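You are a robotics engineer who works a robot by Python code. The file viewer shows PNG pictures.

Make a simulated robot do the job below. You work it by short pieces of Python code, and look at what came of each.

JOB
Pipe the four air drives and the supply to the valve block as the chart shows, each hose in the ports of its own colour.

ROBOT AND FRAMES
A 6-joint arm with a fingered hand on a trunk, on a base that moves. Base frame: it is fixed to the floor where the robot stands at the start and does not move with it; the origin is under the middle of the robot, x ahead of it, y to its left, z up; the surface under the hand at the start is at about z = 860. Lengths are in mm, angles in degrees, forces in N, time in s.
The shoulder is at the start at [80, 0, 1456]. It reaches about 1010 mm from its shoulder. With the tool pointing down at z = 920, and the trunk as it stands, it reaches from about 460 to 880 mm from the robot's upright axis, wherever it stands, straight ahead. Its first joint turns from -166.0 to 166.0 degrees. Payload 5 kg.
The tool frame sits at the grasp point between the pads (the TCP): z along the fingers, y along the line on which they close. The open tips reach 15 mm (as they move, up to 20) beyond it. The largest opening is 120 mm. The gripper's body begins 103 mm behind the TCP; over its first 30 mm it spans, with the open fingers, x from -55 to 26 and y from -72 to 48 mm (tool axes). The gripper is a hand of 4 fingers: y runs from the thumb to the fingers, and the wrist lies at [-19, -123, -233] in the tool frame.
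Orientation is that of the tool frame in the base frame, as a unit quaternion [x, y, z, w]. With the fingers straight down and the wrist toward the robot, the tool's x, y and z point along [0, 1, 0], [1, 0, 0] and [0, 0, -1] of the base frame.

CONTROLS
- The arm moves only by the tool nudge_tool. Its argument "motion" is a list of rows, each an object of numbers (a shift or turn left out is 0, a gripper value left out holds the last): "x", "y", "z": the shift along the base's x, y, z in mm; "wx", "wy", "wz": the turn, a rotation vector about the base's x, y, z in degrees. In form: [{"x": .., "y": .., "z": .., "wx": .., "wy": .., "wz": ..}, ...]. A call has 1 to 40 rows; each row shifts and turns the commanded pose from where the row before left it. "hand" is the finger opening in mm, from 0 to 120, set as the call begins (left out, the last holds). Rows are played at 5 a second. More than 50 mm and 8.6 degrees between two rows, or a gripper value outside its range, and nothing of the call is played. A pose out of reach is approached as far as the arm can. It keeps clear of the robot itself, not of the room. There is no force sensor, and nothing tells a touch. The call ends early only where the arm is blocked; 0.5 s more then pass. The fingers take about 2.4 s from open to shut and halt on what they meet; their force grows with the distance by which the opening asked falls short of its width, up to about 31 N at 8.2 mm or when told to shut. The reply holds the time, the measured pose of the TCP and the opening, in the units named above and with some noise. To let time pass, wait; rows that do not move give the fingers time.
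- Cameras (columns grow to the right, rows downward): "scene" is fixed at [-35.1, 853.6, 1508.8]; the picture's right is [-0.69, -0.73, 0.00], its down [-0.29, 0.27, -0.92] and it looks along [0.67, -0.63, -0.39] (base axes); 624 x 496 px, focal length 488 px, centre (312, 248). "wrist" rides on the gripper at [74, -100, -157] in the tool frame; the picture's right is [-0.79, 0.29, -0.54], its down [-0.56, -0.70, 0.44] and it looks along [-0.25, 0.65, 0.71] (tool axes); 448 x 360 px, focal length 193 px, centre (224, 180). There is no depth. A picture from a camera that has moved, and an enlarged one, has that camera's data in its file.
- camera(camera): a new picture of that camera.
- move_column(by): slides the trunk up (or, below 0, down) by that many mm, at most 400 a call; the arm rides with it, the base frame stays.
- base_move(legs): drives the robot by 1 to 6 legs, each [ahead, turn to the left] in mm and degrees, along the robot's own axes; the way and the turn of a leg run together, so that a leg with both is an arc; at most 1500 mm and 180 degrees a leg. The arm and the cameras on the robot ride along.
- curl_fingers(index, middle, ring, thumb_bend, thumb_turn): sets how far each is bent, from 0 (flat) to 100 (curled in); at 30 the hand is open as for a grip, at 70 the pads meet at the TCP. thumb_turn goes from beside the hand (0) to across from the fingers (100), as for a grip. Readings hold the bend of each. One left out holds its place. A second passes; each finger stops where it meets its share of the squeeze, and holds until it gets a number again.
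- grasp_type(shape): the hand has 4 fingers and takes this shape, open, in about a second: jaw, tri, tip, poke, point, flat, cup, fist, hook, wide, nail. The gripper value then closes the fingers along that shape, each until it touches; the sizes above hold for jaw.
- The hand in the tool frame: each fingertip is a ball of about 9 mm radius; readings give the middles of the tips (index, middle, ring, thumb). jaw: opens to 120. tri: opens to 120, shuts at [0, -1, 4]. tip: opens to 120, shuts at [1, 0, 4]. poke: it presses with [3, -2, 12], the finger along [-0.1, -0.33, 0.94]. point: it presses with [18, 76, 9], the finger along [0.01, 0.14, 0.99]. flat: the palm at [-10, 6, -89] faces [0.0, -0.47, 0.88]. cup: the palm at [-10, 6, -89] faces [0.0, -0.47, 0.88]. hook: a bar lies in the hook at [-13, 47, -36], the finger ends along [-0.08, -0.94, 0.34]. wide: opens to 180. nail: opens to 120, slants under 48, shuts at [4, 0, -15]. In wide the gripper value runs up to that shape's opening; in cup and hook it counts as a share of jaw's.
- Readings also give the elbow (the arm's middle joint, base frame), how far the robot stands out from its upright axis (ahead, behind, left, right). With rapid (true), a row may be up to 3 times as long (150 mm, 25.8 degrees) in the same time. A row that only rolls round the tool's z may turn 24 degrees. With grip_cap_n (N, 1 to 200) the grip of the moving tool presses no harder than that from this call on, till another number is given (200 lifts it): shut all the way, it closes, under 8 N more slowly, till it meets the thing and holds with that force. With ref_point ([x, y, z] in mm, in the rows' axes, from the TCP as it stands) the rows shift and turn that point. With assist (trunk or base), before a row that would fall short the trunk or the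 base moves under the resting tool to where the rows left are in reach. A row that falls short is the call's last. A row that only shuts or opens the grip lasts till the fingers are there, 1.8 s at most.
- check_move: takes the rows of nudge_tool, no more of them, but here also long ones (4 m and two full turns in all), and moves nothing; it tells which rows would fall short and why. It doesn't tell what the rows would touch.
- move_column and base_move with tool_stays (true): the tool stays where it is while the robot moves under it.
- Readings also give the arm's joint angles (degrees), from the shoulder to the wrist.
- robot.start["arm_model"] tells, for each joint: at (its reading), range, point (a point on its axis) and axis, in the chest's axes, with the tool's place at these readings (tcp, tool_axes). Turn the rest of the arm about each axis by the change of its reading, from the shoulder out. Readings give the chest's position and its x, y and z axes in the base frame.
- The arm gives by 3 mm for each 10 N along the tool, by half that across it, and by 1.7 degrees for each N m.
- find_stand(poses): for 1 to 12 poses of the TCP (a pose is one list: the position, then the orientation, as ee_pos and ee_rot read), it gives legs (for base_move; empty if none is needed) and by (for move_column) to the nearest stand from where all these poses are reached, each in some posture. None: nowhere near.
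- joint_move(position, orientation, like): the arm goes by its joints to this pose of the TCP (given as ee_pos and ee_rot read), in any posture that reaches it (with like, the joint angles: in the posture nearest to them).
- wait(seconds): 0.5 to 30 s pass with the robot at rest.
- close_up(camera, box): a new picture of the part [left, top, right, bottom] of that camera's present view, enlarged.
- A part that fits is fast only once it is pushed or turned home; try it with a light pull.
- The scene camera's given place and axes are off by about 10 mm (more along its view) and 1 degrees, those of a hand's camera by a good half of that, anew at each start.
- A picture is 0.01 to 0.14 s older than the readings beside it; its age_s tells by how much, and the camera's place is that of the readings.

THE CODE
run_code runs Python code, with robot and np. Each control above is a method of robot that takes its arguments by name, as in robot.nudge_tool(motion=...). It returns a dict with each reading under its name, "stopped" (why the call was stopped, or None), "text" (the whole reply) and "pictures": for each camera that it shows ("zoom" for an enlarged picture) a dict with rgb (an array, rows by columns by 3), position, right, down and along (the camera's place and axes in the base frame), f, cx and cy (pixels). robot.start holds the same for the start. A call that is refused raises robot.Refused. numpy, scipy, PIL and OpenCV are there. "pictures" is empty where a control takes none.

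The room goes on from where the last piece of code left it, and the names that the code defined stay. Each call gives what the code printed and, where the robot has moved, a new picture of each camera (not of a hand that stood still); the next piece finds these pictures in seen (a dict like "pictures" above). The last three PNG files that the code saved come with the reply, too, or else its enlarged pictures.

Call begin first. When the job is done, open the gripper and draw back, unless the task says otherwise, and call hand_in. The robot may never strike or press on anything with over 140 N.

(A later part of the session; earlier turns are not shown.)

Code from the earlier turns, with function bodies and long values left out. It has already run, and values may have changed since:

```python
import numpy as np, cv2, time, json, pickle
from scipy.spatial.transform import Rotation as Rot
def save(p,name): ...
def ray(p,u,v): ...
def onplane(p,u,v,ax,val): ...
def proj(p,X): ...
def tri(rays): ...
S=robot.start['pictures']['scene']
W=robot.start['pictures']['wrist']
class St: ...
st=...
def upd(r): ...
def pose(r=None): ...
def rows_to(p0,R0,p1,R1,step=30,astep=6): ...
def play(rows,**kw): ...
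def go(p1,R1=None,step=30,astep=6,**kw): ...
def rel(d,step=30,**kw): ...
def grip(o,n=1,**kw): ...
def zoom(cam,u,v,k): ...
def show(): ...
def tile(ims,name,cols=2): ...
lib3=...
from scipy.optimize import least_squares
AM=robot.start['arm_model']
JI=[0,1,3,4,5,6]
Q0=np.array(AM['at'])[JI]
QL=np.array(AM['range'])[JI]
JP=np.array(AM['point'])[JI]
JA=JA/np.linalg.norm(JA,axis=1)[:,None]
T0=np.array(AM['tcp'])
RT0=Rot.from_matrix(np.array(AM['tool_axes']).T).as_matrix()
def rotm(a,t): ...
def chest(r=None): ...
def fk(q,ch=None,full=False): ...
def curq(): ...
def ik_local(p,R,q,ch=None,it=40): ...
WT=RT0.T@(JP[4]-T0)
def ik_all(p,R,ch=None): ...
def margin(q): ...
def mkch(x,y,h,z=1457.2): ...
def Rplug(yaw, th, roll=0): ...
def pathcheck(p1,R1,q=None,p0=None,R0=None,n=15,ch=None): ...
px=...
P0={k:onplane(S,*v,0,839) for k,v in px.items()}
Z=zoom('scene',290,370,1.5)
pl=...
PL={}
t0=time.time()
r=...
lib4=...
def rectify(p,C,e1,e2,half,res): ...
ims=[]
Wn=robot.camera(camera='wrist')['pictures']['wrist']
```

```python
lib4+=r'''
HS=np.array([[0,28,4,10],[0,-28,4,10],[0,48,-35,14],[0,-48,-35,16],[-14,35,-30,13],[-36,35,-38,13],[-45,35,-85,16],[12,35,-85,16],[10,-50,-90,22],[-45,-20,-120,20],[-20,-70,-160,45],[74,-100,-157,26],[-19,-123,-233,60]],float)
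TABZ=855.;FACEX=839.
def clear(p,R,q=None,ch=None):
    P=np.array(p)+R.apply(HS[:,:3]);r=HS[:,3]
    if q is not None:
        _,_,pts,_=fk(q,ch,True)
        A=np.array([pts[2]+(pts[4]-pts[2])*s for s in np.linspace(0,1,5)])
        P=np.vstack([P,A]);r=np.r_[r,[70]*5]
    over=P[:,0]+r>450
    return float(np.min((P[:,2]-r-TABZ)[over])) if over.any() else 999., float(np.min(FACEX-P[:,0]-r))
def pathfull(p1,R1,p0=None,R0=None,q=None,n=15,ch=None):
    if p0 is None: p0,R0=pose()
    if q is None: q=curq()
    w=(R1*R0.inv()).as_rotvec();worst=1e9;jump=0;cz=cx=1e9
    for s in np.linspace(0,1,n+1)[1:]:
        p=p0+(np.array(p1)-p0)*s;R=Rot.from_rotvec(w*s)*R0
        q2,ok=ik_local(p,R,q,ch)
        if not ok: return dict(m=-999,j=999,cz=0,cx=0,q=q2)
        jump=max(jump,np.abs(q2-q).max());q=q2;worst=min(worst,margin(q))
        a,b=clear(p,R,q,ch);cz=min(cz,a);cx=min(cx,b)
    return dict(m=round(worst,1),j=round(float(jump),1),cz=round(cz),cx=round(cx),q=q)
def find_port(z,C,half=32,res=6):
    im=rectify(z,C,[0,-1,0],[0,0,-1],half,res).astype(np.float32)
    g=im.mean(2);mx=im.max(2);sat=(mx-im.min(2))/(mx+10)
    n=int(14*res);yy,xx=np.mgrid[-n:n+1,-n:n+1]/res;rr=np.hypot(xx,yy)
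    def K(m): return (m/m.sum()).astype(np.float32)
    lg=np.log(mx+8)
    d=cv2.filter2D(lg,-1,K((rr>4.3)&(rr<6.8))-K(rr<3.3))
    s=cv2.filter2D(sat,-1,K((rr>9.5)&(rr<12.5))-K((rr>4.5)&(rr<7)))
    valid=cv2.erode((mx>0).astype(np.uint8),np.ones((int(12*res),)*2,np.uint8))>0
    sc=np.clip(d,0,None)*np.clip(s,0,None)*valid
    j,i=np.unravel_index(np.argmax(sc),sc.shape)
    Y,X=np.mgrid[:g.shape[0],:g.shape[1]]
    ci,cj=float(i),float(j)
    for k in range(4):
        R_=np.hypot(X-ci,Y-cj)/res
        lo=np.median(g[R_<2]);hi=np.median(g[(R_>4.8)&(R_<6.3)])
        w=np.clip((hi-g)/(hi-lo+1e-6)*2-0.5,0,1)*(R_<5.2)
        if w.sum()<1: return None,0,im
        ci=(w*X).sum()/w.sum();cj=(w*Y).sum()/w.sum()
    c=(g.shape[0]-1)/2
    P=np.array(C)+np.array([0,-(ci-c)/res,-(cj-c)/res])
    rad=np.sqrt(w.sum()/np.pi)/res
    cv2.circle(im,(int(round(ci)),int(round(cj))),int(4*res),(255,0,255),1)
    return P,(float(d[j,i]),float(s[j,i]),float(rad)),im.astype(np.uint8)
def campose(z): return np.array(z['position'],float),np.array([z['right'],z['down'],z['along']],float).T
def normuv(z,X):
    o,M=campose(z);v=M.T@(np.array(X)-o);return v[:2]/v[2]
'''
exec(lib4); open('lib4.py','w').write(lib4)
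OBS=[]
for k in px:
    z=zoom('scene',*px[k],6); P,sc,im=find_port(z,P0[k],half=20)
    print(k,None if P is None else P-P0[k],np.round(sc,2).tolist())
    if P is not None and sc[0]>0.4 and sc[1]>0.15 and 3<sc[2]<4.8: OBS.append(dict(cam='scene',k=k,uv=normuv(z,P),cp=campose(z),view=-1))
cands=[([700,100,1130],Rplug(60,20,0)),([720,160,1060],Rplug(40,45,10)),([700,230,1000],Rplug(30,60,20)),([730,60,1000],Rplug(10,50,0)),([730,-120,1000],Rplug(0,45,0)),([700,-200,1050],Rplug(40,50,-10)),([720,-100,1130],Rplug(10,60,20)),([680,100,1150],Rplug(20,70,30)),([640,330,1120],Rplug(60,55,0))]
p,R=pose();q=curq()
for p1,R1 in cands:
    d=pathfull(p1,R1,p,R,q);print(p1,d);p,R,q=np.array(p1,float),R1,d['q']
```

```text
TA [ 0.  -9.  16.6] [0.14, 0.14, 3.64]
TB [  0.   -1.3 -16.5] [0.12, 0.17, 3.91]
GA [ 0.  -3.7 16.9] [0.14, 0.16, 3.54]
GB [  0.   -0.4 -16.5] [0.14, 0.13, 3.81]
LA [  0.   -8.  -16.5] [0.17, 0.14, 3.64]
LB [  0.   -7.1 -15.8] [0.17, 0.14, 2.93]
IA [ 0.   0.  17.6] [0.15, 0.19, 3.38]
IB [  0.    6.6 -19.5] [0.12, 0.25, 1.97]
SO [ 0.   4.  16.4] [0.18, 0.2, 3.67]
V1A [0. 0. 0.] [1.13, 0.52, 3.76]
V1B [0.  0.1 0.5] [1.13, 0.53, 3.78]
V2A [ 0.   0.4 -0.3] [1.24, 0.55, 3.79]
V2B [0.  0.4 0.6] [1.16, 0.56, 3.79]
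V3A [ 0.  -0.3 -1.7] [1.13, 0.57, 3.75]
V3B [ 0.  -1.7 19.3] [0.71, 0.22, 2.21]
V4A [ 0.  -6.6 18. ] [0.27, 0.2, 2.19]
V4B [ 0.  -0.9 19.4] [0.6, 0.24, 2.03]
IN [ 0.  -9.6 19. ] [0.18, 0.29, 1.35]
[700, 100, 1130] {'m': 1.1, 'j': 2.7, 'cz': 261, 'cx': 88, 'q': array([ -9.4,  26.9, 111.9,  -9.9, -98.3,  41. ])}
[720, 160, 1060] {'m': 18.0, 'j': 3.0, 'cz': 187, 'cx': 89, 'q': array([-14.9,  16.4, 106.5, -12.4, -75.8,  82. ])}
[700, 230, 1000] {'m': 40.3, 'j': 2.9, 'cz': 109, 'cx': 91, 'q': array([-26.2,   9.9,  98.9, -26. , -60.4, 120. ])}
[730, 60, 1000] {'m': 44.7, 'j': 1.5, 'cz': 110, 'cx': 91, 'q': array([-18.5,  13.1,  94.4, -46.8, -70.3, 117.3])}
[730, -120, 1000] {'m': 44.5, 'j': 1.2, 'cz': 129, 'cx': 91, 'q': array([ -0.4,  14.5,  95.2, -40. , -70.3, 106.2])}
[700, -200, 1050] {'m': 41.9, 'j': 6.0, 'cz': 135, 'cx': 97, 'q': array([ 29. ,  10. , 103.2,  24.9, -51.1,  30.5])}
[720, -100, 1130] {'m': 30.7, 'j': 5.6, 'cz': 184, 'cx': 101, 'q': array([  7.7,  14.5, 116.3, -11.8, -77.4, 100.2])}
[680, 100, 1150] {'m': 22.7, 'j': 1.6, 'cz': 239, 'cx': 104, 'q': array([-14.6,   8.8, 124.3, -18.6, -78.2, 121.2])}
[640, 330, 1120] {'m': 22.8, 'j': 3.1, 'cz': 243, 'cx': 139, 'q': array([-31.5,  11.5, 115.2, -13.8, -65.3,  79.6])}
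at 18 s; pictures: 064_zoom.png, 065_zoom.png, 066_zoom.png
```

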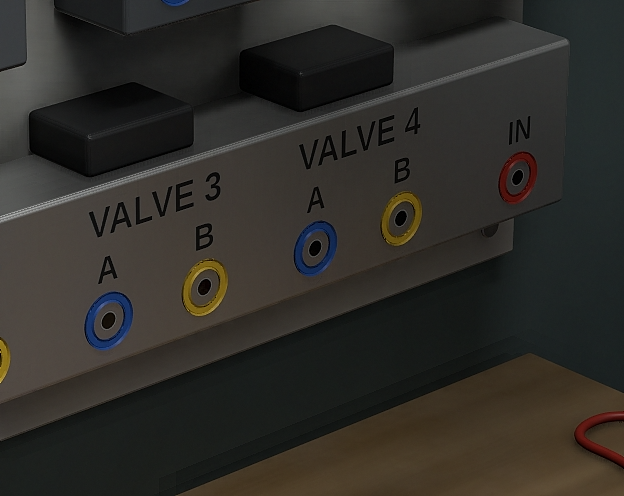

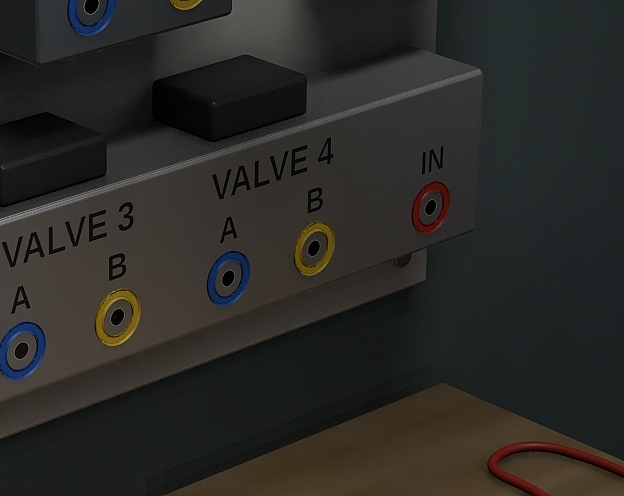

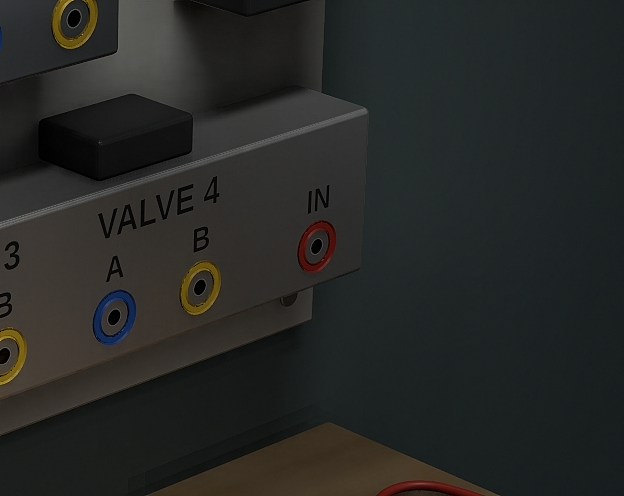

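```python
lib4=lib4.replace("valid=cv2.erode((mx>0).astype(np.uint8),np.ones((int(12*res),)*2,np.uint8))>0","zz=dict(z);zz['rgb']=np.full(z['rgb'].shape[:2],255,np.uint8);valid=cv2.erode((rectify(zz,C,[0,-1,0],[0,0,-1],half,res)>250).astype(np.uint8),np.ones((int(12*res),)*2,np.uint8))>0")
exec(lib4); open('lib4.py','w').write(lib4)
r=upd(robot.grasp_type(shape='tip')); grip(30)
OBS=[];VIEWS=[]
def collect(PP,kz=4,half=24,keys=None):
    Wn=robot.camera(camera='wrist')['pictures']['wrist']; vi=len(VIEWS); VIEWS.append(dict(r={k:v for k,v in st.r.items() if k!='pictures'},W=Wn)); out=[];ims=[]
    for k in keys or PP:
        C=PP[k]
        if (C-Wn['position'])@Wn['along']<50: continue
        u,v=proj(Wn,C)
        if not(10<u<438 and 10<v<350): continue
        z=zoom('wrist',u,v,kz); P,sc,im=find_port(z,C,half=half)
        if P is not None and sc[0]>0.3 and sc[1]>0.15 and 3<sc[2]<4.8:
            OBS.append(dict(cam='wrist',k=k,uv=normuv(z,P),cp=campose(z),view=vi)); out.append(k+str((P-C)[1:]));ims.append(im[::2,::2])
    print(vi,' '.join(out)); return ims
allims=[]
for p1,R1 in cands[:5]:
    r=go(p1,R1); 
    if 'out of reach' in r['text'] or r['stopped']: print(r['text']);break
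    allims+=collect(P0)
for k in px:
    z=zoom('scene',*px[k],6); P,sc,im=find_port(z,P0[k],half=20)
    if P is not None and sc[0]>0.4 and sc[1]>0.15 and 3<sc[2]<4.8: OBS.append(dict(cam='scene',k=k,uv=normuv(z,P),cp=campose(z),view=-1)); print(k,P-P0[k],end='; ')
tile(allims,'a.png',8)
```

```text
0 LA[6.3 3.4] LB[6.8 4.3] IA[7.9 4.3] IB[8.8 6.3] V1A[-2.   7.9] V1B[1.6 7.2] V2A[4.9 5. ] V2B[6.5 4.5] V3A[6.7 0.6] V3B[4.7 0.3]
1 LA[6.4 5.5] LB[7.1 6.7] IA[9.1 7.3] IB[10.5  9.7] V1A[-0.5  9.7] V1B[2.9 9.3] V2A[6.2 7.6] V2B[7.9 7.6] V3A[8.2 4.2] V3B[6.4 4.4] V4A[5.2 2.8] V4B[4.2 2.4] IN[-2.2  1.2]
2 LA[7.4 5.3] LB[8. 7.] V1A[1.4 9.2] V1B[4.3 9.7] V2A[7.3 9. ] V2B[9.  9.8] V3A[9.7 7.5] V3B[8.4 8.7] V4A[8.4 8.5] V4B[8.5 8.7]
3 IA[15.   9.8] IB[17.5 12.6] SO[15.4 12.9] V2B[12.6 12.8] V3A[14.7  9.9] V3B[14.1 10.5] V4A[14.4  9.7] V4B[14.4  9.2] IN[9.4 8.6]
4 V4A[21.7 11.2] IN[21.6  8.7]
TA [ 0.   1.6 -0.9]; TB [ 0.  -0.9 -0.1]; GA [ 0.  -2.6 -0.8]; GB [ 0.   1.8 -0.2]; LA [ 0.   1.  -2.7]; LB [ 0.  -0.5 -1.7]; IA [ 0.  -0.9 -1.4]; IB [0.  0.6 0.9]; SO [ 0.   0.4 -0.6]; V1A [0.  0.1 0. ]; V1B [0.  0.1 0.5]; V2A [ 0.   0.4 -0.3]; V2B [0.  0.4 0.6]; V3A [ 0.  -0.3 -1.7]; V3B [ 0.  -2.1 -0.6]; V4A [ 0.  -2.1 -0.7]; V4B [ 0.  -1.3 -0.4]; IN [ 0.  -3.4 -0. ];
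at 29 s; pictures: scene, wrist, a.png
```

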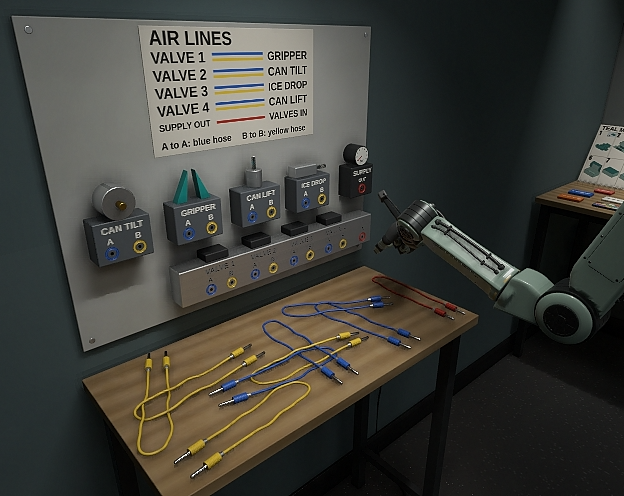

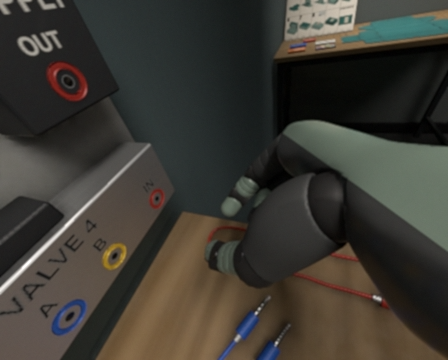

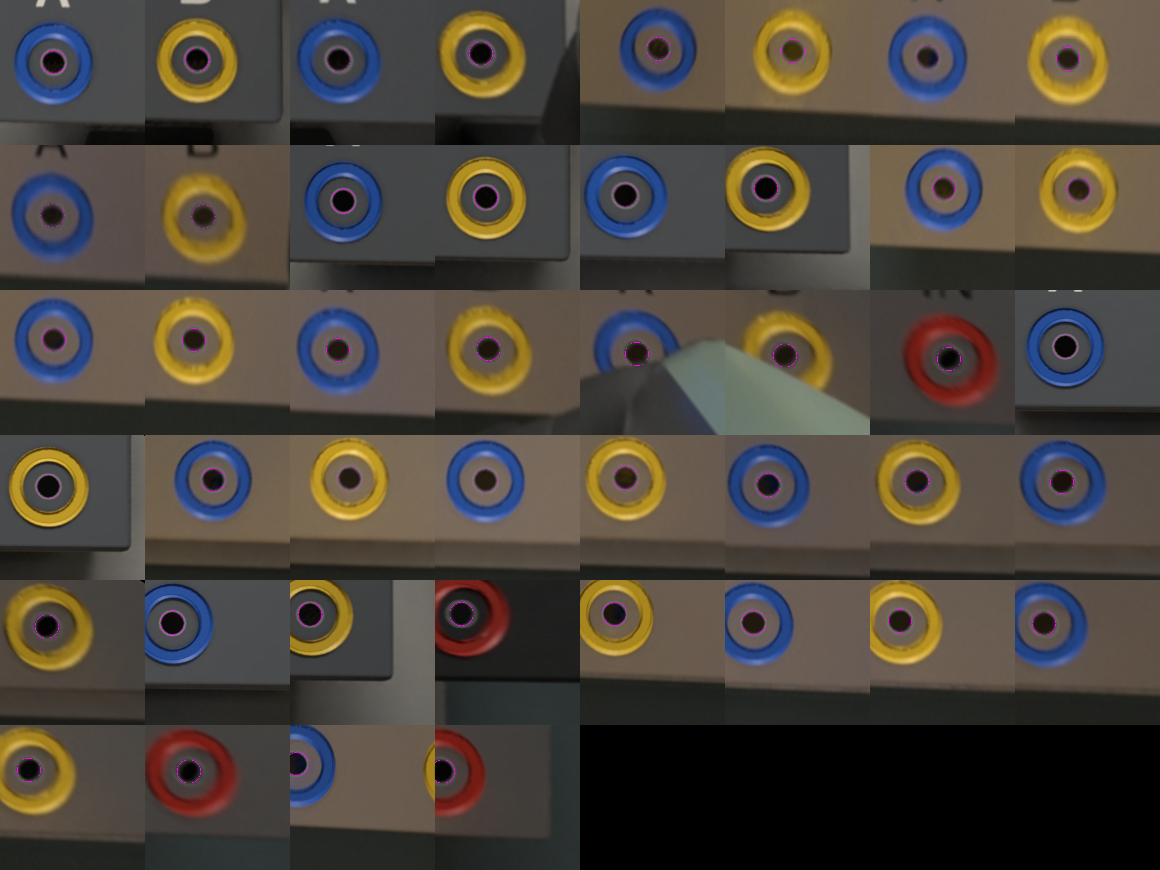

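```python
lib5=r'''
CAL=globals().get('CAL',dict(wrist=np.zeros(6),scene=np.zeros(6)))
def corr(cp,c):
    o,M=cp
    U,_,Vt=np.linalg.svd(M);M=U@Vt
    return o+M@c[:3], M@Rot.from_rotvec(np.radians(c[3:6])).as_matrix()
def fix(p,cam):
    o,M=corr(campose(p),CAL[cam]); q=dict(p); q.update(position=o,right=M[:,0],down=M[:,1],along=M[:,2]); return q
def bundle(OBS,PP,sp=0.3,sr=0.08,verbose=True):
    keys=list(PP);vs=sorted({o['view'] for o in OBS if o['cam']=='wrist'})
    groups={}
    for o in OBS: groups.setdefault((o['cam'],o['view']),[]).append(o)
    G=[(c,v,os[0]['cp'],np.array([keys.index(o['k']) for o in os]),np.array([o['uv'] for o in os])) for (c,v),os in groups.items()]
    def res(x,raw=False):
        P=x[12:12+3*len(keys)].reshape(-1,3);D=x[12+3*len(keys):].reshape(-1,6);out=[]
        for c,v,cp,idx,uv in G:
            o,M=corr(cp,x[:6] if c=='wrist' else x[6:12])
            if c=='wrist':
                d=D[vs.index(v)];tc=np.array(VIEWS[v]['r']['ee_pos']);Rd=Rot.from_rotvec(np.radians(d[3:])).as_matrix()
                o=tc+Rd@(o-tc)+d[:3];M=Rd@M
            V=(P[idx]-o)@M;e=(V[:,:2]/V[:,2:]-uv)
            out.append((e*V[:,2:]).ravel() if raw else (e*(193/0.1 if c=='wrist' else 488/0.05)).ravel())
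        if raw: return out
        out+=[x[:3]/6,x[3:6]/0.6,x[6:9]/12,x[9:12]/1,(D[:,:3]/sp).ravel(),(D[:,3:]/sr).ravel(),(P[:,0]-np.mean(P[:,0]))/10]
        return np.concatenate(out)
    x0=np.r_[CAL['wrist'],CAL['scene'],np.array([PP[k] for k in keys]).ravel(),np.zeros(6*len(vs))]
    s=least_squares(res,x0,loss='soft_l1',f_scale=2)
    x=s.x;CAL['wrist']=x[:6].copy();CAL['scene']=x[6:12].copy()
    P=x[12:12+3*len(keys)].reshape(-1,3)
    sd=np.sqrt(np.diag(np.linalg.pinv(s.jac.T@s.jac)))
    if verbose:
        print('wrist',np.round(x[:6],2).tolist(),np.round(sd[:6],2).tolist());print('scene',np.round(x[6:12],2).tolist(),np.round(sd[6:12],2).tolist())
        print('rms mm',[(g[1],round(float(np.sqrt(np.mean(e**2))),2)) for g,e in zip(G,res(x,True))])
        print('pose dev rms',np.round(np.sqrt((x[12+3*len(keys):].reshape(-1,6)**2).mean(0)),3).tolist())
        for i,k in enumerate(keys): print(k,P[i],np.round(sd[12+3*i:15+3*i],1))
    return {k:P[i] for i,k in enumerate(keys)}
def collect(PP,kz=4,half=20,keys=None):
    Wn=robot.camera(camera='wrist')['pictures']['wrist']; vi=len(VIEWS); VIEWS.append(dict(r={k:v for k,v in st.r.items() if k!='pictures'},W=Wn)); out=[];ims=[]
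    Wf=fix(Wn,'wrist')
    for k in keys or PP:
        C=PP[k]
        if (C-Wf['position'])@Wf['along']<50: continue
        u,v=proj(Wf,C)
        if not(10<u<438 and 10<v<350): continue
        dist=(C-Wf['position'])@Wf['along']
        z=zoom('wrist',u,v,min(6,max(2,dist/45)));zf=fix(z,'wrist'); P,sc,im=find_port(zf,C,half=half)
        if P is not None and sc[0]>0.3 and sc[1]>0.15 and 3.2<sc[2]<4.6 and np.linalg.norm(P-C)<8:
            OBS.append(dict(cam='wrist',k=k,uv=normuv(zf,P),cp=campose(z),view=vi)); out.append(k+str((P-C)[1:]));ims.append(im[::2,::2])
    print(vi,' '.join(out)); return ims
def tiny(): save(np.zeros((8,8,3),np.uint8),'t.png')
'''
exec(lib5); open('lib5.py','w').write(lib5)
OBS=[o for o in OBS if o['view']!=4]
PORT=bundle(OBS,P0)
collect(PORT)
for p1,R1 in cands[5:]:
    r=go(p1,R1); 
    if 'out of reach' in r['text'] or r['stopped']: print(r['text']);break
    collect(PORT)
PORT=bundle(OBS,PORT); tiny()
```

```text
wrist [1.38, -1.93, 8.06, 0.66, -0.51, -0.21] [0.72, 0.64, 1.05, 0.1, 0.13, 0.14]
scene [-2.35, 0.46, 17.48, 0.42, -0.28, -0.38] [2.59, 2.59, 3.36, 0.12, 0.12, 0.14]
rms mm [(0, 0.03), (1, 0.03), (2, 0.02), (3, 0.03), (-1, 0.01)]
pose dev rms [0.269, 0.423, 0.201, 0.055, 0.026, 0.042]
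TA [ 840.5  547.5 1140.1] [10.4  3.8  4.5]
TB [ 840.5  493.5 1139.7] [10.4  4.4  4.5]
GA [ 840.5  387.  1138.8] [10.4  5.6  4.5]
GB [ 840.5  332.5 1138.4] [10.4  6.2  4.5]
LA [ 844.5  221.9 1135.8] [1.1 0.6 1.1]
LB [ 842.9  167.7 1136. ] [1.1 0.7 1.1]
IA [ 839.7   61.4 1136.5] [1.  0.9 1. ]
IB [ 838.2    7.2 1136.7] [1.  1.1 1.1]
SO [ 833.7 -141.3 1137.4] [1.2 1.8 1.2]
V1A [847.9 341.6 989.8] [1.4 0.7 1.5]
V1B [846.3 287.4 990. ] [1.3 0.7 1.5]
V2A [844.3 221.2 990.3] [1.2 0.7 1.5]
V2B [842.8 167.1 990.5] [1.1 0.8 1.4]
V3A [840.9 100.8 990.8] [1.1 0.9 1.5]
V3B [839.3  46.6 991. ] [1.  1.1 1.5]
V4A [837.  -19.3 991.4] [1.1 1.3 1.5]
V4B [835.8 -73.8 991.4] [1.1 1.5 1.6]
IN [ 833.4 -152.1  991.8] [1.1 1.8 1.6]
5 V4A[ 1.  -2.1] V4B[ 0.9 -2.5] IN[ 0.2 -2.8]
6 SO[ 1.1 -1.2] V3B[ 1.2 -1. ] V4A[ 0.9 -1.1] V4B[ 1.4 -1.3] IN[ 1.3 -1.4]
7 IB[ 0.1 -1.8] SO[ 0.3 -2.3] V3B[ 0.5 -1.6] V4A[ 0.2 -1.6] IN[ 0.7 -2.3]
8 LA[-1.4 -1.3] LB[-1.6 -1.4] IA[-1.9 -1.5] IB[-2.  -1.6] SO[-2.3 -1.7] V1A[-0.7 -1.8] V1B[-0.9 -1.8] V2A[-1.1 -2. ] V3A[-1.5 -2. ] V3B[-1.7 -2.1] V4A[-2. -2.] V4B[-2.  -2.2] IN[-2.2 -2.3]
9 GB[-7.  1.] LA[-2.   1.3] LB[-1.9  1.3] IA[-1.7  1.3] IB[-1.7  1.3] V1A[-2.4  1.9] V4A[-1.5  1.8] V4B[-1.5  1.7]
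wrist [1.62, -1.16, 9.24, 0.57, -0.62, -0.01] [0.39, 0.42, 0.57, 0.06, 0.06, 0.05]
scene [-2.16, -1.61, 22.83, 0.28, -0.29, -0.15] [1.46, 1.5, 1.29, 0.07, 0.07, 0.07]
rms mm [(0, 0.03), (1, 0.05), (2, 0.03), (3, 0.02), (-1, 0.01), (5, 0.04), (6, 0.02), (7, 0.07), (8, 0.04), (9, 0.03)]
pose dev rms [0.382, 0.441, 0.288, 0.049, 0.048, 0.024]
TA [ 840.3  545.3 1141. ] [10.4  3.6  4.4]
TB [ 840.3  491.5 1140.3] [10.4  4.2  4.4]
GA [ 840.3  385.4 1138.9] [10.4  5.5  4.4]
GB [ 847.3  326.9 1135.2] [0.7 0.5 0.7]
LA [ 843.9  221.2 1135.3] [0.6 0.4 0.6]
LB [ 842.3  167.2 1135.2] [0.6 0.4 0.6]
IA [ 839.1   61.3 1135.2] [0.5 0.4 0.6]
IB [ 837.4    7.3 1135.1] [0.5 0.4 0.6]
SO [ 832.5 -140.2 1135.2] [0.6 0.4 0.6]
V1A [847.4 341.  990.5] [0.6 0.5 0.7]
V1B [845.7 287.1 990.5] [0.6 0.5 0.7]
V2A [843.7 221.2 990.5] [0.6 0.4 0.7]
V2B [842.2 167.2 990.3] [0.6 0.4 0.7]
V3A [840.2 101.3 990.3] [0.6 0.4 0.7]
V3B [838.5  47.4 990.3] [0.5 0.4 0.6]
V4A [836.4 -18.4 990.4] [0.5 0.4 0.6]
V4B [834.7 -72.4 990.4] [0.5 0.4 0.6]
IN [ 832.3 -150.2  990.4] [0.5 0.4 0.6]
at 37 s; pictures: scene, wrist, t.png
```

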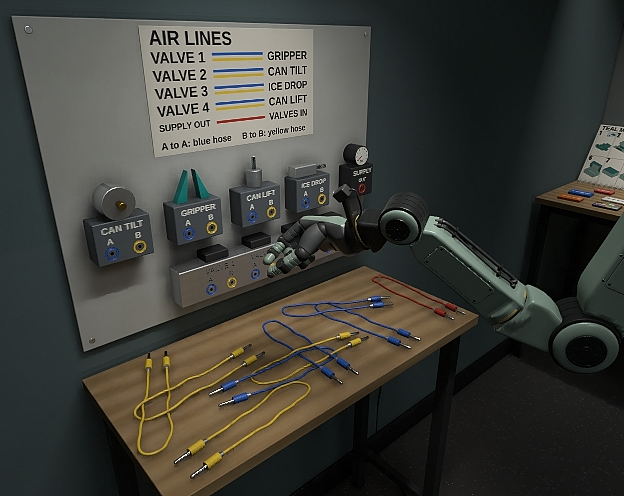

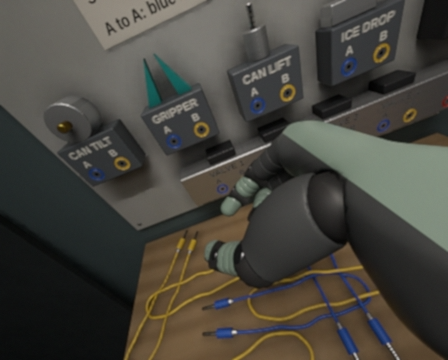

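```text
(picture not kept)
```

```python
PORT=bundle(OBS,PORT,sp=0.5,sr=0.07,verbose=False)
A=np.array([PORT[k] for k in PORT if k not in('TA','TB','GA')]);co=np.polyfit(A[:,1],A[:,0],1);BYAW=-np.degrees(np.arctan(co[0]));print(co,BYAW,CAL)
for o in OBS:
    if o['cam']=='scene' and o['k'] in('TA','TB','GA'):
        oo,M=corr(o['cp'],CAL['scene']);d=M@np.r_[o['uv'],1];n=np.array([1,-co[0],0]);PORT[o['k']]=oo+d*(co[1]-n@oo)/(n@d);print(o['k'],PORT[o['k']])
NB=np.array([np.cos(np.radians(BYAW)),np.sin(np.radians(BYAW)),0]);LB=np.array([-NB[1],NB[0],0]);UP=np.array([0,0,1.])
print(pathfull([640,430,960],Rplug(83,40,0)))
go([640,430,960],Rplug(83,40,0));show()
Wf=fix(robot.camera(camera='wrist')['pictures']['wrist'],'wrist');Sf=fix(S,'scene')
c=np.array([640,435,866])
zs=fix(zoom('scene',*proj(Sf,c),6),'scene');zw=fix(zoom('wrist',*proj(Wf,c),4),'wrist')
save(zs,'a.png');save(zw,'b.png')
```

```text
[  0.  836.9] -1.7604767376933141 {'wrist': array([ 1.7, -1.2,  9.1,  0.6, -0.6, -0. ]), 'scene': array([-1.7, -1.4, 22.6,  0.3, -0.3, -0.1])}
TA [ 853.5  540.7 1135.5]
TB [ 851.9  486.8 1135.4]
GA [ 848.6  381.  1135.4]
{'m': 33.0, 'j': 2.6, 'cz': 92, 'cx': 140, 'q': array([-33.9,  18.4,  85.3,  -0.4, -51.4,  54.9])}
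pos [642.1, 432.7, 958.7] rot [0.702, 0.623, 0.257, -0.228] open 30.6 J [-34.0, 18.6, 0.0, 84.9, -0.4, -51.0, 54.9] t 39.0
at 39 s; pictures: scene, wrist, a.png, b.png
```

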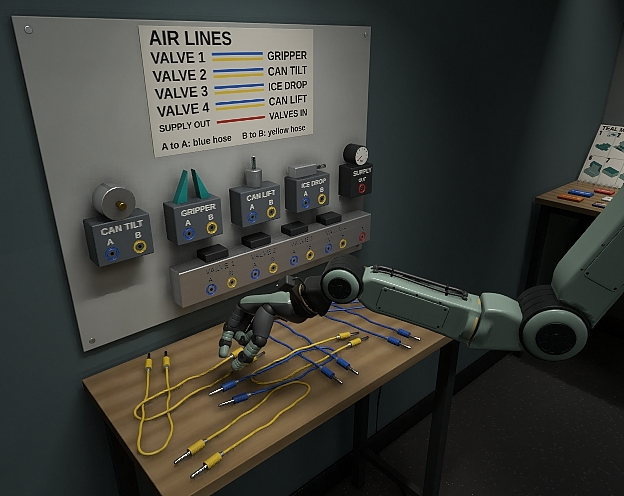

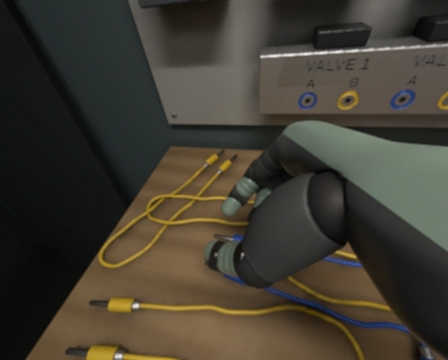

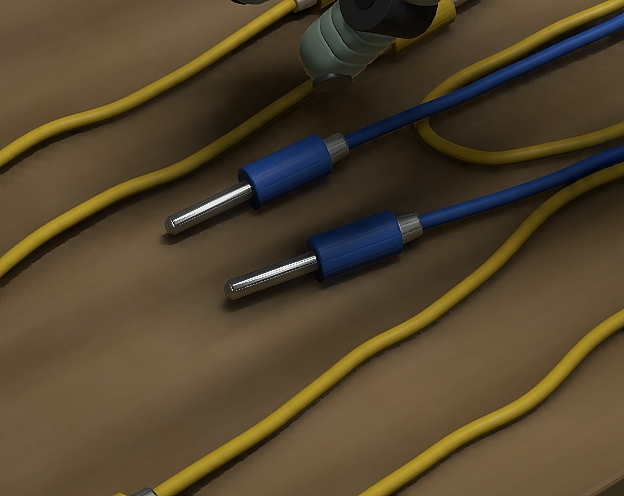

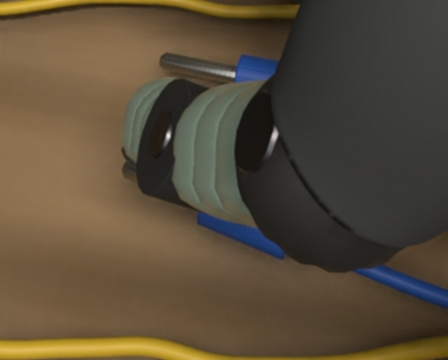

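```python
zs=fix(zoom('scene',190,455,8),'scene');zw=fix(zoom('wrist',118,305,6),'wrist')
save(zs,'a.png');save(cv2.resize(zw['rgb'],None,fx=2,fy=2,interpolation=cv2.INTER_CUBIC),'b.png')
```

```text
at 39 s; pictures: a.png, b.png
```

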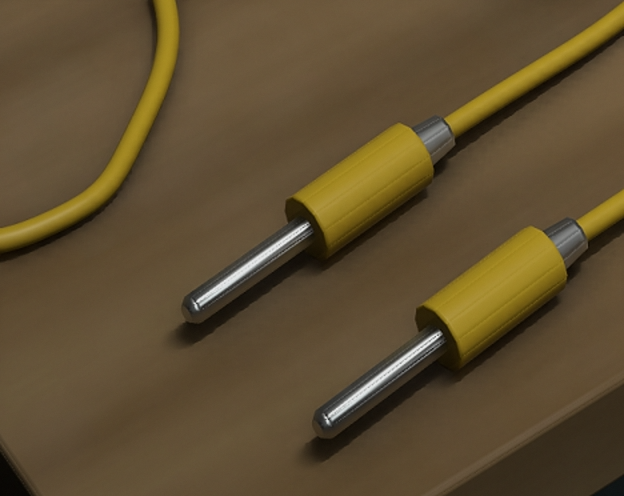

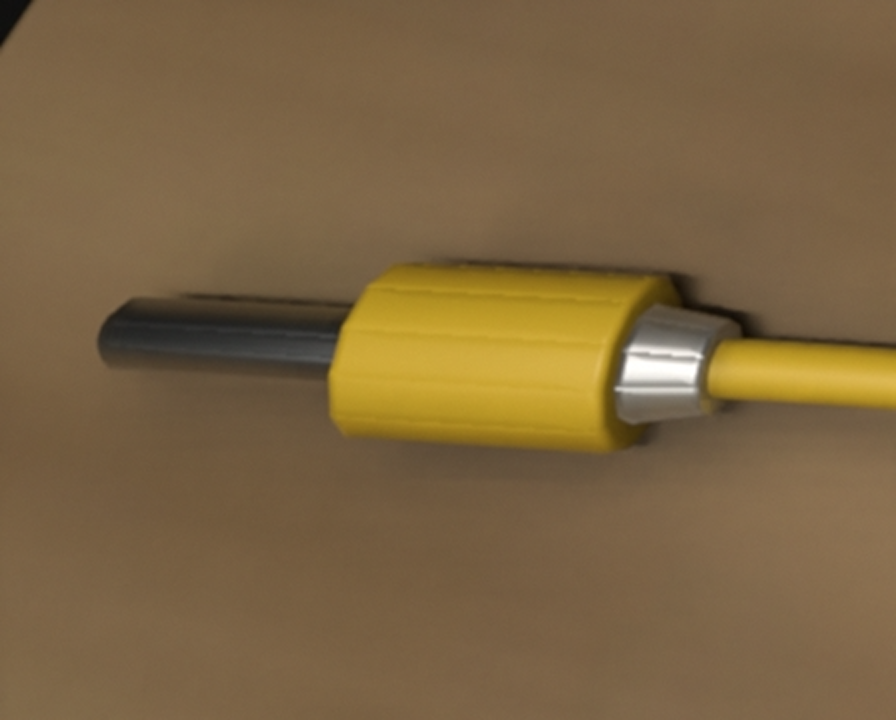

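```python
lib6=r'''
from scipy.ndimage import map_coordinates, gaussian_filter1d
from scipy.spatial import ConvexHull
DIM=globals().get('DIM',dict(rb=9.,Lb=32.,rp=3.5,Lp=30.))
def colch(im,col):
    im=im.astype(np.float32);R,G,B=im[...,0],im[...,1],im[...,2];s=R+G+B+25
    return {'Y':(np.minimum(R,G)-B)/s*3.2,'B':(B-R)/s*1.8,'R':(R-G)/s*1.8}[col]
def avec(yaw,pit): 
    y,p=np.radians([yaw,pit]);return np.array([np.cos(y)*np.cos(p),np.sin(y)*np.cos(p),np.sin(p)])
def ang(a): return np.degrees(np.arctan2(a[1],a[0])),np.degrees(np.arcsin(a[2]/np.linalg.norm(a)))
def frame(a):
    e1=np.cross([0,0,1.],a) if abs(a[2])<0.95 else np.cross([1.,0,0],a);e1/=np.linalg.norm(e1);return e1,np.cross(a,e1)
PH=np.linspace(0,2*np.pi,48,endpoint=False)
def ringset(part,D):
    if part=='b': return [(0,D['rb']-0.6),(-0.7,D['rb']),(-D['Lb']+0.7,D['rb']),(-D['Lb'],D['rb']-0.6)]
    if part=='p': return [(0,D['rp']),(D['Lp']-1.8,D['rp']),(D['Lp'],D['rp']-1.5)]
    if part=='f': return [(-D['Lb'],5.8),(-D['Lb']-10,4.6)]
def local_pts(part,D):
    return np.vstack([np.c_[np.full(48,s),r*np.cos(PH),r*np.sin(PH)] for s,r in ringset(part,D)])
def world(F,a,L):
    e1,e2=frame(a);return F+L[:,:1]*a+L[:,1:2]*e1+L[:,2:]*e2
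def hull2(z,F,a,part,D):
    uv=proj(z,world(F,a,local_pts(part,D)));h=ConvexHull(uv).vertices;return uv,h
def overlay(z,F,a,D=None,pts=None,k=1):
    D=D or DIM;im=cv2.resize(z['rgb'],None,fx=k,fy=k,interpolation=cv2.INTER_CUBIC) if k!=1 else z['rgb'].copy()
    for part in 'bp':
        uv,h=hull2(z,F,a,part,D);cv2.polylines(im,[np.round((uv[h]*k-0.5)*16).astype(np.int32)],True,(255,0,255),1,cv2.LINE_AA,4)
    if pts is not None:
        for p in pts: cv2.circle(im,tuple(np.round(p*k-0.5).astype(int).tolist()),1,(0,255,0),-1)
    return im
def edges(z,F,a,col,D,w,table):
    sc=z['f']/((F-z['position'])@z['along'])
    if 'ch'+col not in z: z['ch'+col]=cv2.GaussianBlur(colch(z['rgb'],col),(0,0),1.0); z['sm']=cv2.GaussianBlur(z['rgb'].astype(np.float32),(0,0),0.8)
    H={p:hull2(z,F,a,p,D) for p in 'bpf'};poly={p:H[p][0][H[p][1]].astype(np.float32) for p in H}
    out=[];hh,ww=z['rgb'].shape[:2]
    for part in 'bp':
        uv,h=H[part];P=uv[h];Q=np.roll(P,-1,0);L=np.linalg.norm(Q-P,axis=1);cum=np.r_[0,np.cumsum(L)]
        for t in np.arange(0,cum[-1],1.3*sc):
            i=min(np.searchsorted(cum,t,side='right')-1,len(h)-1);fr=(t-cum[i])/L[i];p=P[i]+fr*(Q[i]-P[i]);d=(Q[i]-P[i])/L[i];n=np.array([d[1],-d[0]])
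            if any(cv2.pointPolygonTest(poly[o],(float(p[0]),float(p[1])),True)>-1.0*sc for o in ('pf' if part=='b' else 'b')): continue
            ts=np.arange(-(w+1)*sc,(w+1.2)*sc,0.5);XY=p[None]+ts[:,None]*n[None]-0.5
            if XY.min()<0 or XY[:,0].max()>ww-1 or XY[:,1].max()>hh-1: continue
            rgb=np.stack([map_coordinates(z['sm'][...,c],XY.T[::-1],order=1) for c in range(3)],1)
            ok=np.abs(ts)<=w*sc
            if part=='b':
                v=map_coordinates(z['ch'+col],XY.T[::-1],order=1);g=-gaussian_filter1d(v,0.5*sc,order=1)*2*sc;g=g*ok
                j=np.argmax(g);m=int(1.6*sc)
                if g[j]<0.15 or j==0 or not ok[j-1] or not ok[j+1] or v[max(j-m,0)]<0.55: continue
                o=rgb[min(j+m,len(ts)-1)]
                if o[1]>o[0]*1.04 and o[1]>o[2]*1.02: continue
                if o.sum()<70 and col=='Y': continue
            else:
                if table:
                    v=(rgb[:,0]-rgb[:,2])/(rgb.sum(1)+20);g=gaussian_filter1d(v,0.5*sc,order=1)*2*sc*ok;j=np.argmax(g)
                    if g[j]<0.04: continue
                else:
                    lg=np.log(rgb+12);g=np.linalg.norm(gaussian_filter1d(lg,0.3*sc,axis=0,order=1),axis=1)*2*sc*ok
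                    pk=[j for j in range(1,len(g)-1) if g[j]>=g[j-1] and g[j]>g[j+1] and g[j]>max(0.2,0.25*g.max()) and ok[j-1] and ok[j+1]]
                    if not pk: continue
                    j=pk[-1]
                if j==0 or not ok[j-1] or not ok[j+1]: continue
            den=g[j-1]-2*g[j]+g[j+1];off=0.5*(g[j-1]-g[j+1])/den if den<0 else 0
            out.append((part,h[i],h[(i+1)%len(h)],fr,n,p+(ts[j]+0.5*off)*n,sc))
    return out
def fitplug(zs,F,a,col,table=True,ws=(4,3,2,1.2,0.8),zfix=None,dims=False,prior=None,D=None):
    D=dict(D or DIM);x=np.r_[F,ang(a)];dk=['rb','Lb','rp','Lp']
    if dims: x=np.r_[x,[D[k] for k in dk]]
    xi=x.copy()
    for w in ws:
        if dims: D=dict(zip(dk,x[5:]))
        E=[edges(z,x[:3],avec(*x[3:5]),col,D,w,table) for z in zs]
        A=[None if not e else (np.array([q[1]+(192 if q[0]=='p' else 0) for q in e]),np.array([q[2]+(192 if q[0]=='p' else 0) for q in e]),np.array([q[3] for q in e])[:,None],np.array([q[4] for q in e]),np.array([q[5] for q in e]),e[0][6]) for e in E]
        def res(x,raw=False):
            Dd=dict(zip(dk,x[5:])) if dims else D
            X=world(x[:3],avec(*x[3:5]),np.vstack([local_pts('b',Dd),local_pts('p',Dd)]));o=[]
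            for z,q in zip(zs,A):
                if q is None: o.append(np.zeros(0));continue
                uv=proj(z,X);o.append((((uv[q[0]]*(1-q[2])+uv[q[1]]*q[2])-q[4])*q[3]).sum(1)/q[5])
            if raw: return o
            o.append((x[:5]-xi[:5])*np.array([.01,.01,.01,.005,.005]))
            if zfix is not None: o.append(np.repeat([(x[2]-zfix)*0.3,x[4]*0.1],10))
            if prior is not None: o.append(prior(x[:3],avec(*x[3:5])))
            return np.concatenate(o)
        s=least_squares(res,x,loss='cauchy',f_scale=max(0.2,w/4));x=s.x
    rr=res(x,True)
    info=dict(n=[int((np.abs(r)<0.4).sum()) for r in rr],N=[len(r) for r in rr],med=[round(float(np.median(np.abs(r))),2) if len(r) else None for r in rr])
    if dims: D=dict(zip(dk,x[5:]));info['D']=D
    return x[:3],avec(*x[3:5]),info,[np.array([q[5] for q in e]) for e in E]
'''
exec(lib6); open('lib6.py','w').write(lib6)
T,e=tri([ray(zs,188,312),ray(zw,108/2,332/2)]);B,e2=tri([ray(zs,447,128),ray(zw,728/2,369/2)]);print(T,e,B,e2,np.linalg.norm(T-B))
a=(T-B)/np.linalg.norm(T-B);F=T-a*30
F,a,info,pts=fitplug([zs,zw],F,a,'Y',dims=True);print(F,ang(a),info)
tile([overlay(zs,F,a,info['D'],pts[0]),overlay(zw,F,a,info['D'],pts[1],1.4)],'a.png')
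```

```text
[571.5 596.4 869.2] [0.025481729804402508, 0.02548172980425903] [579.  530.7 868.8] [0.21857392349032637, 0.2185739234904311] 66.21031548409422
[574.7 567.6 869. ] (np.float64(96.67256016359238), np.float64(0.912968449406174)) {'n': [35, 71], 'N': [37, 71], 'med': [0.04, 0.06], 'D': {'rb': np.float64(7.279485525092909), 'Lb': np.float64(15.618978888497432), 'rp': np.float64(1.6550760800970865), 'Lp': np.float64(29.601607849891128)}}
at 39 s; pictures: a.png
```

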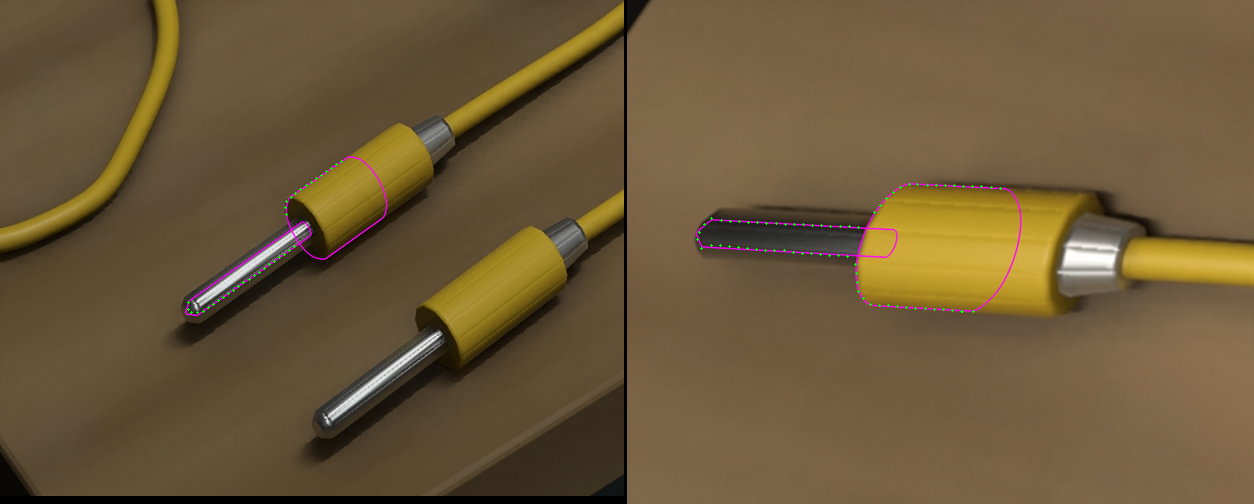

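```python
lib6=lib6.replace("                if o.sum()<70 and col=='Y': continue\n","");exec(lib6)
DIM=dict(rb=7.5,Lb=28.,rp=3.2,Lp=30.)
F=T-a*29.5
F,a,info,pts=fitplug([zs,zw],F,a,'Y',dims=True,table=False,ws=(1.5,1,0.8,0.6));print(F,ang(a),info)
tile([overlay(zs,F,a,info['D'],pts[0]),overlay(zw,F,a,info['D'],pts[1],1.4)],'a.png')
def topview(z,x0,x1,y0,y1,res,zz=865):
    xs=np.arange(x1,x0,-1/res);ys=np.arange(y1,y0,-1/res)
    X=np.stack([xs[:,None]+0*ys[None],0*xs[:,None]+ys[None],np.full((len(xs),len(ys)),zz)],-1)
    uv=proj(z,X).astype(np.float32)-0.5
    m=(uv[...,0]>1)&(uv[...,0]<z['rgb'].shape[1]-2)&(uv[...,1]>1)&(uv[...,1]<z['rgb'].shape[0]-2)
    return cv2.remap(z['rgb'],uv[...,0],uv[...,1],cv2.INTER_LINEAR),m
def gridlines(im,x0,x1,y0,y1,res,step=100):
    for x in range(int(np.ceil(x0/step))*step,int(x1),step):
        j=int((x1-x)*res);im[j,::4]=255;cv2.putText(im,str(x),(2,j-2),0,0.4,(255,255,255),1)
    for y in range(int(np.ceil(y0/step))*step,int(y1),step):
        i=min(int((y1-y)*res),im.shape[1]-1);im[::4,i]=255;cv2.putText(im,str(y),(i+2,12),0,0.4,(255,255,255),1)
    return im
im,m=topview(fix(Z,'scene'),440,900,-230,660,1.3);save(gridlines(im,440,900,-230,660,1.3),'b.png')
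```

```text
[574.9 567.7 868.8] (np.float64(95.77273486635674), np.float64(-1.0337888974459186)) {'n': [95, 79], 'N': [95, 89], 'med': [0.04, 0.1], 'D': {'rb': np.float64(7.234519685993852), 'Lb': np.float64(28.62440797881959), 'rp': np.float64(3.1329345659193804), 'Lp': np.float64(29.210096678359637)}}
at 39 s; pictures: a.png, b.png
```

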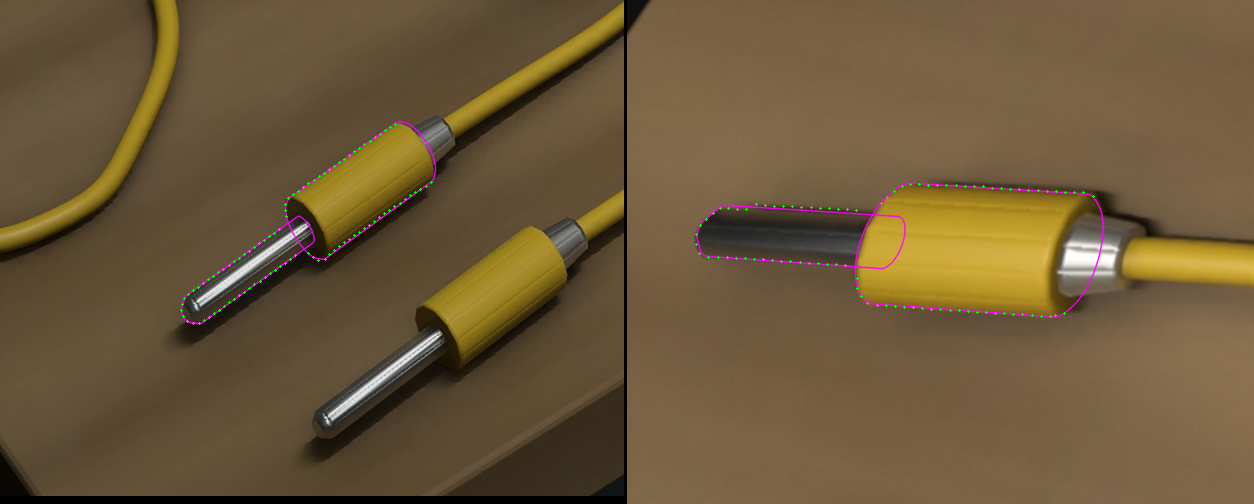

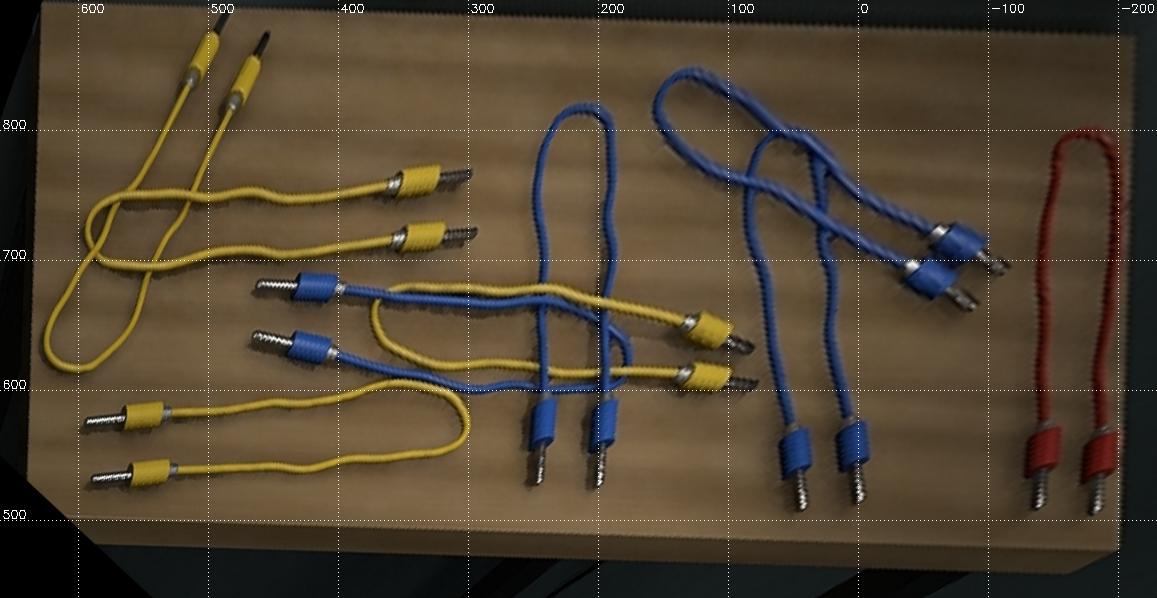

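```python
DIM=dict(rb=7.25,Lb=28.5,rp=3.05,Lp=29.2);TABZ=861.6;AXZ=868.8
open('lib6.py','w').write(lib6)
go([640,430,1000],Rplug(50,40,0));show();print(st.r['fingertips'])
p,R=pose()
z=fix(zoom('scene',*proj(Sf,p+[-30,-10,40]),5),'scene');im=z['rgb'].copy()
for t in st.r['fingertips']:
    X=p+R.apply(t);u,v=proj(z,X);cv2.circle(im,(int(u),int(v)),int(9*z['f']/((X-z['position'])@z['along'])),(255,0,255),1)
for X in ([-36,40,-45],[-14,40,-45]):
    u,v=proj(z,p+R.apply(X));cv2.circle(im,(int(u),int(v)),3,(0,255,255),1)
z2=fix(zoom('scene',*proj(Sf,[640,230,865]),6),'scene')
tile([im,z2],'a.png')
```

```text
pos [638.5, 427.8, 1002.3] rot [0.852, 0.397, 0.312, -0.141] open 30.6 J [-46.8, 22.1, 0.0, 87.1, -37.4, -71.6, 100.3] t 40.6
[[0.5, 23.9, 4.7], [-11.2, -4.9, -55.5], [-33.4, -8.1, -65.3], [0.2, -24.4, 4.1]]
at 41 s; pictures: scene, wrist, a.png
```

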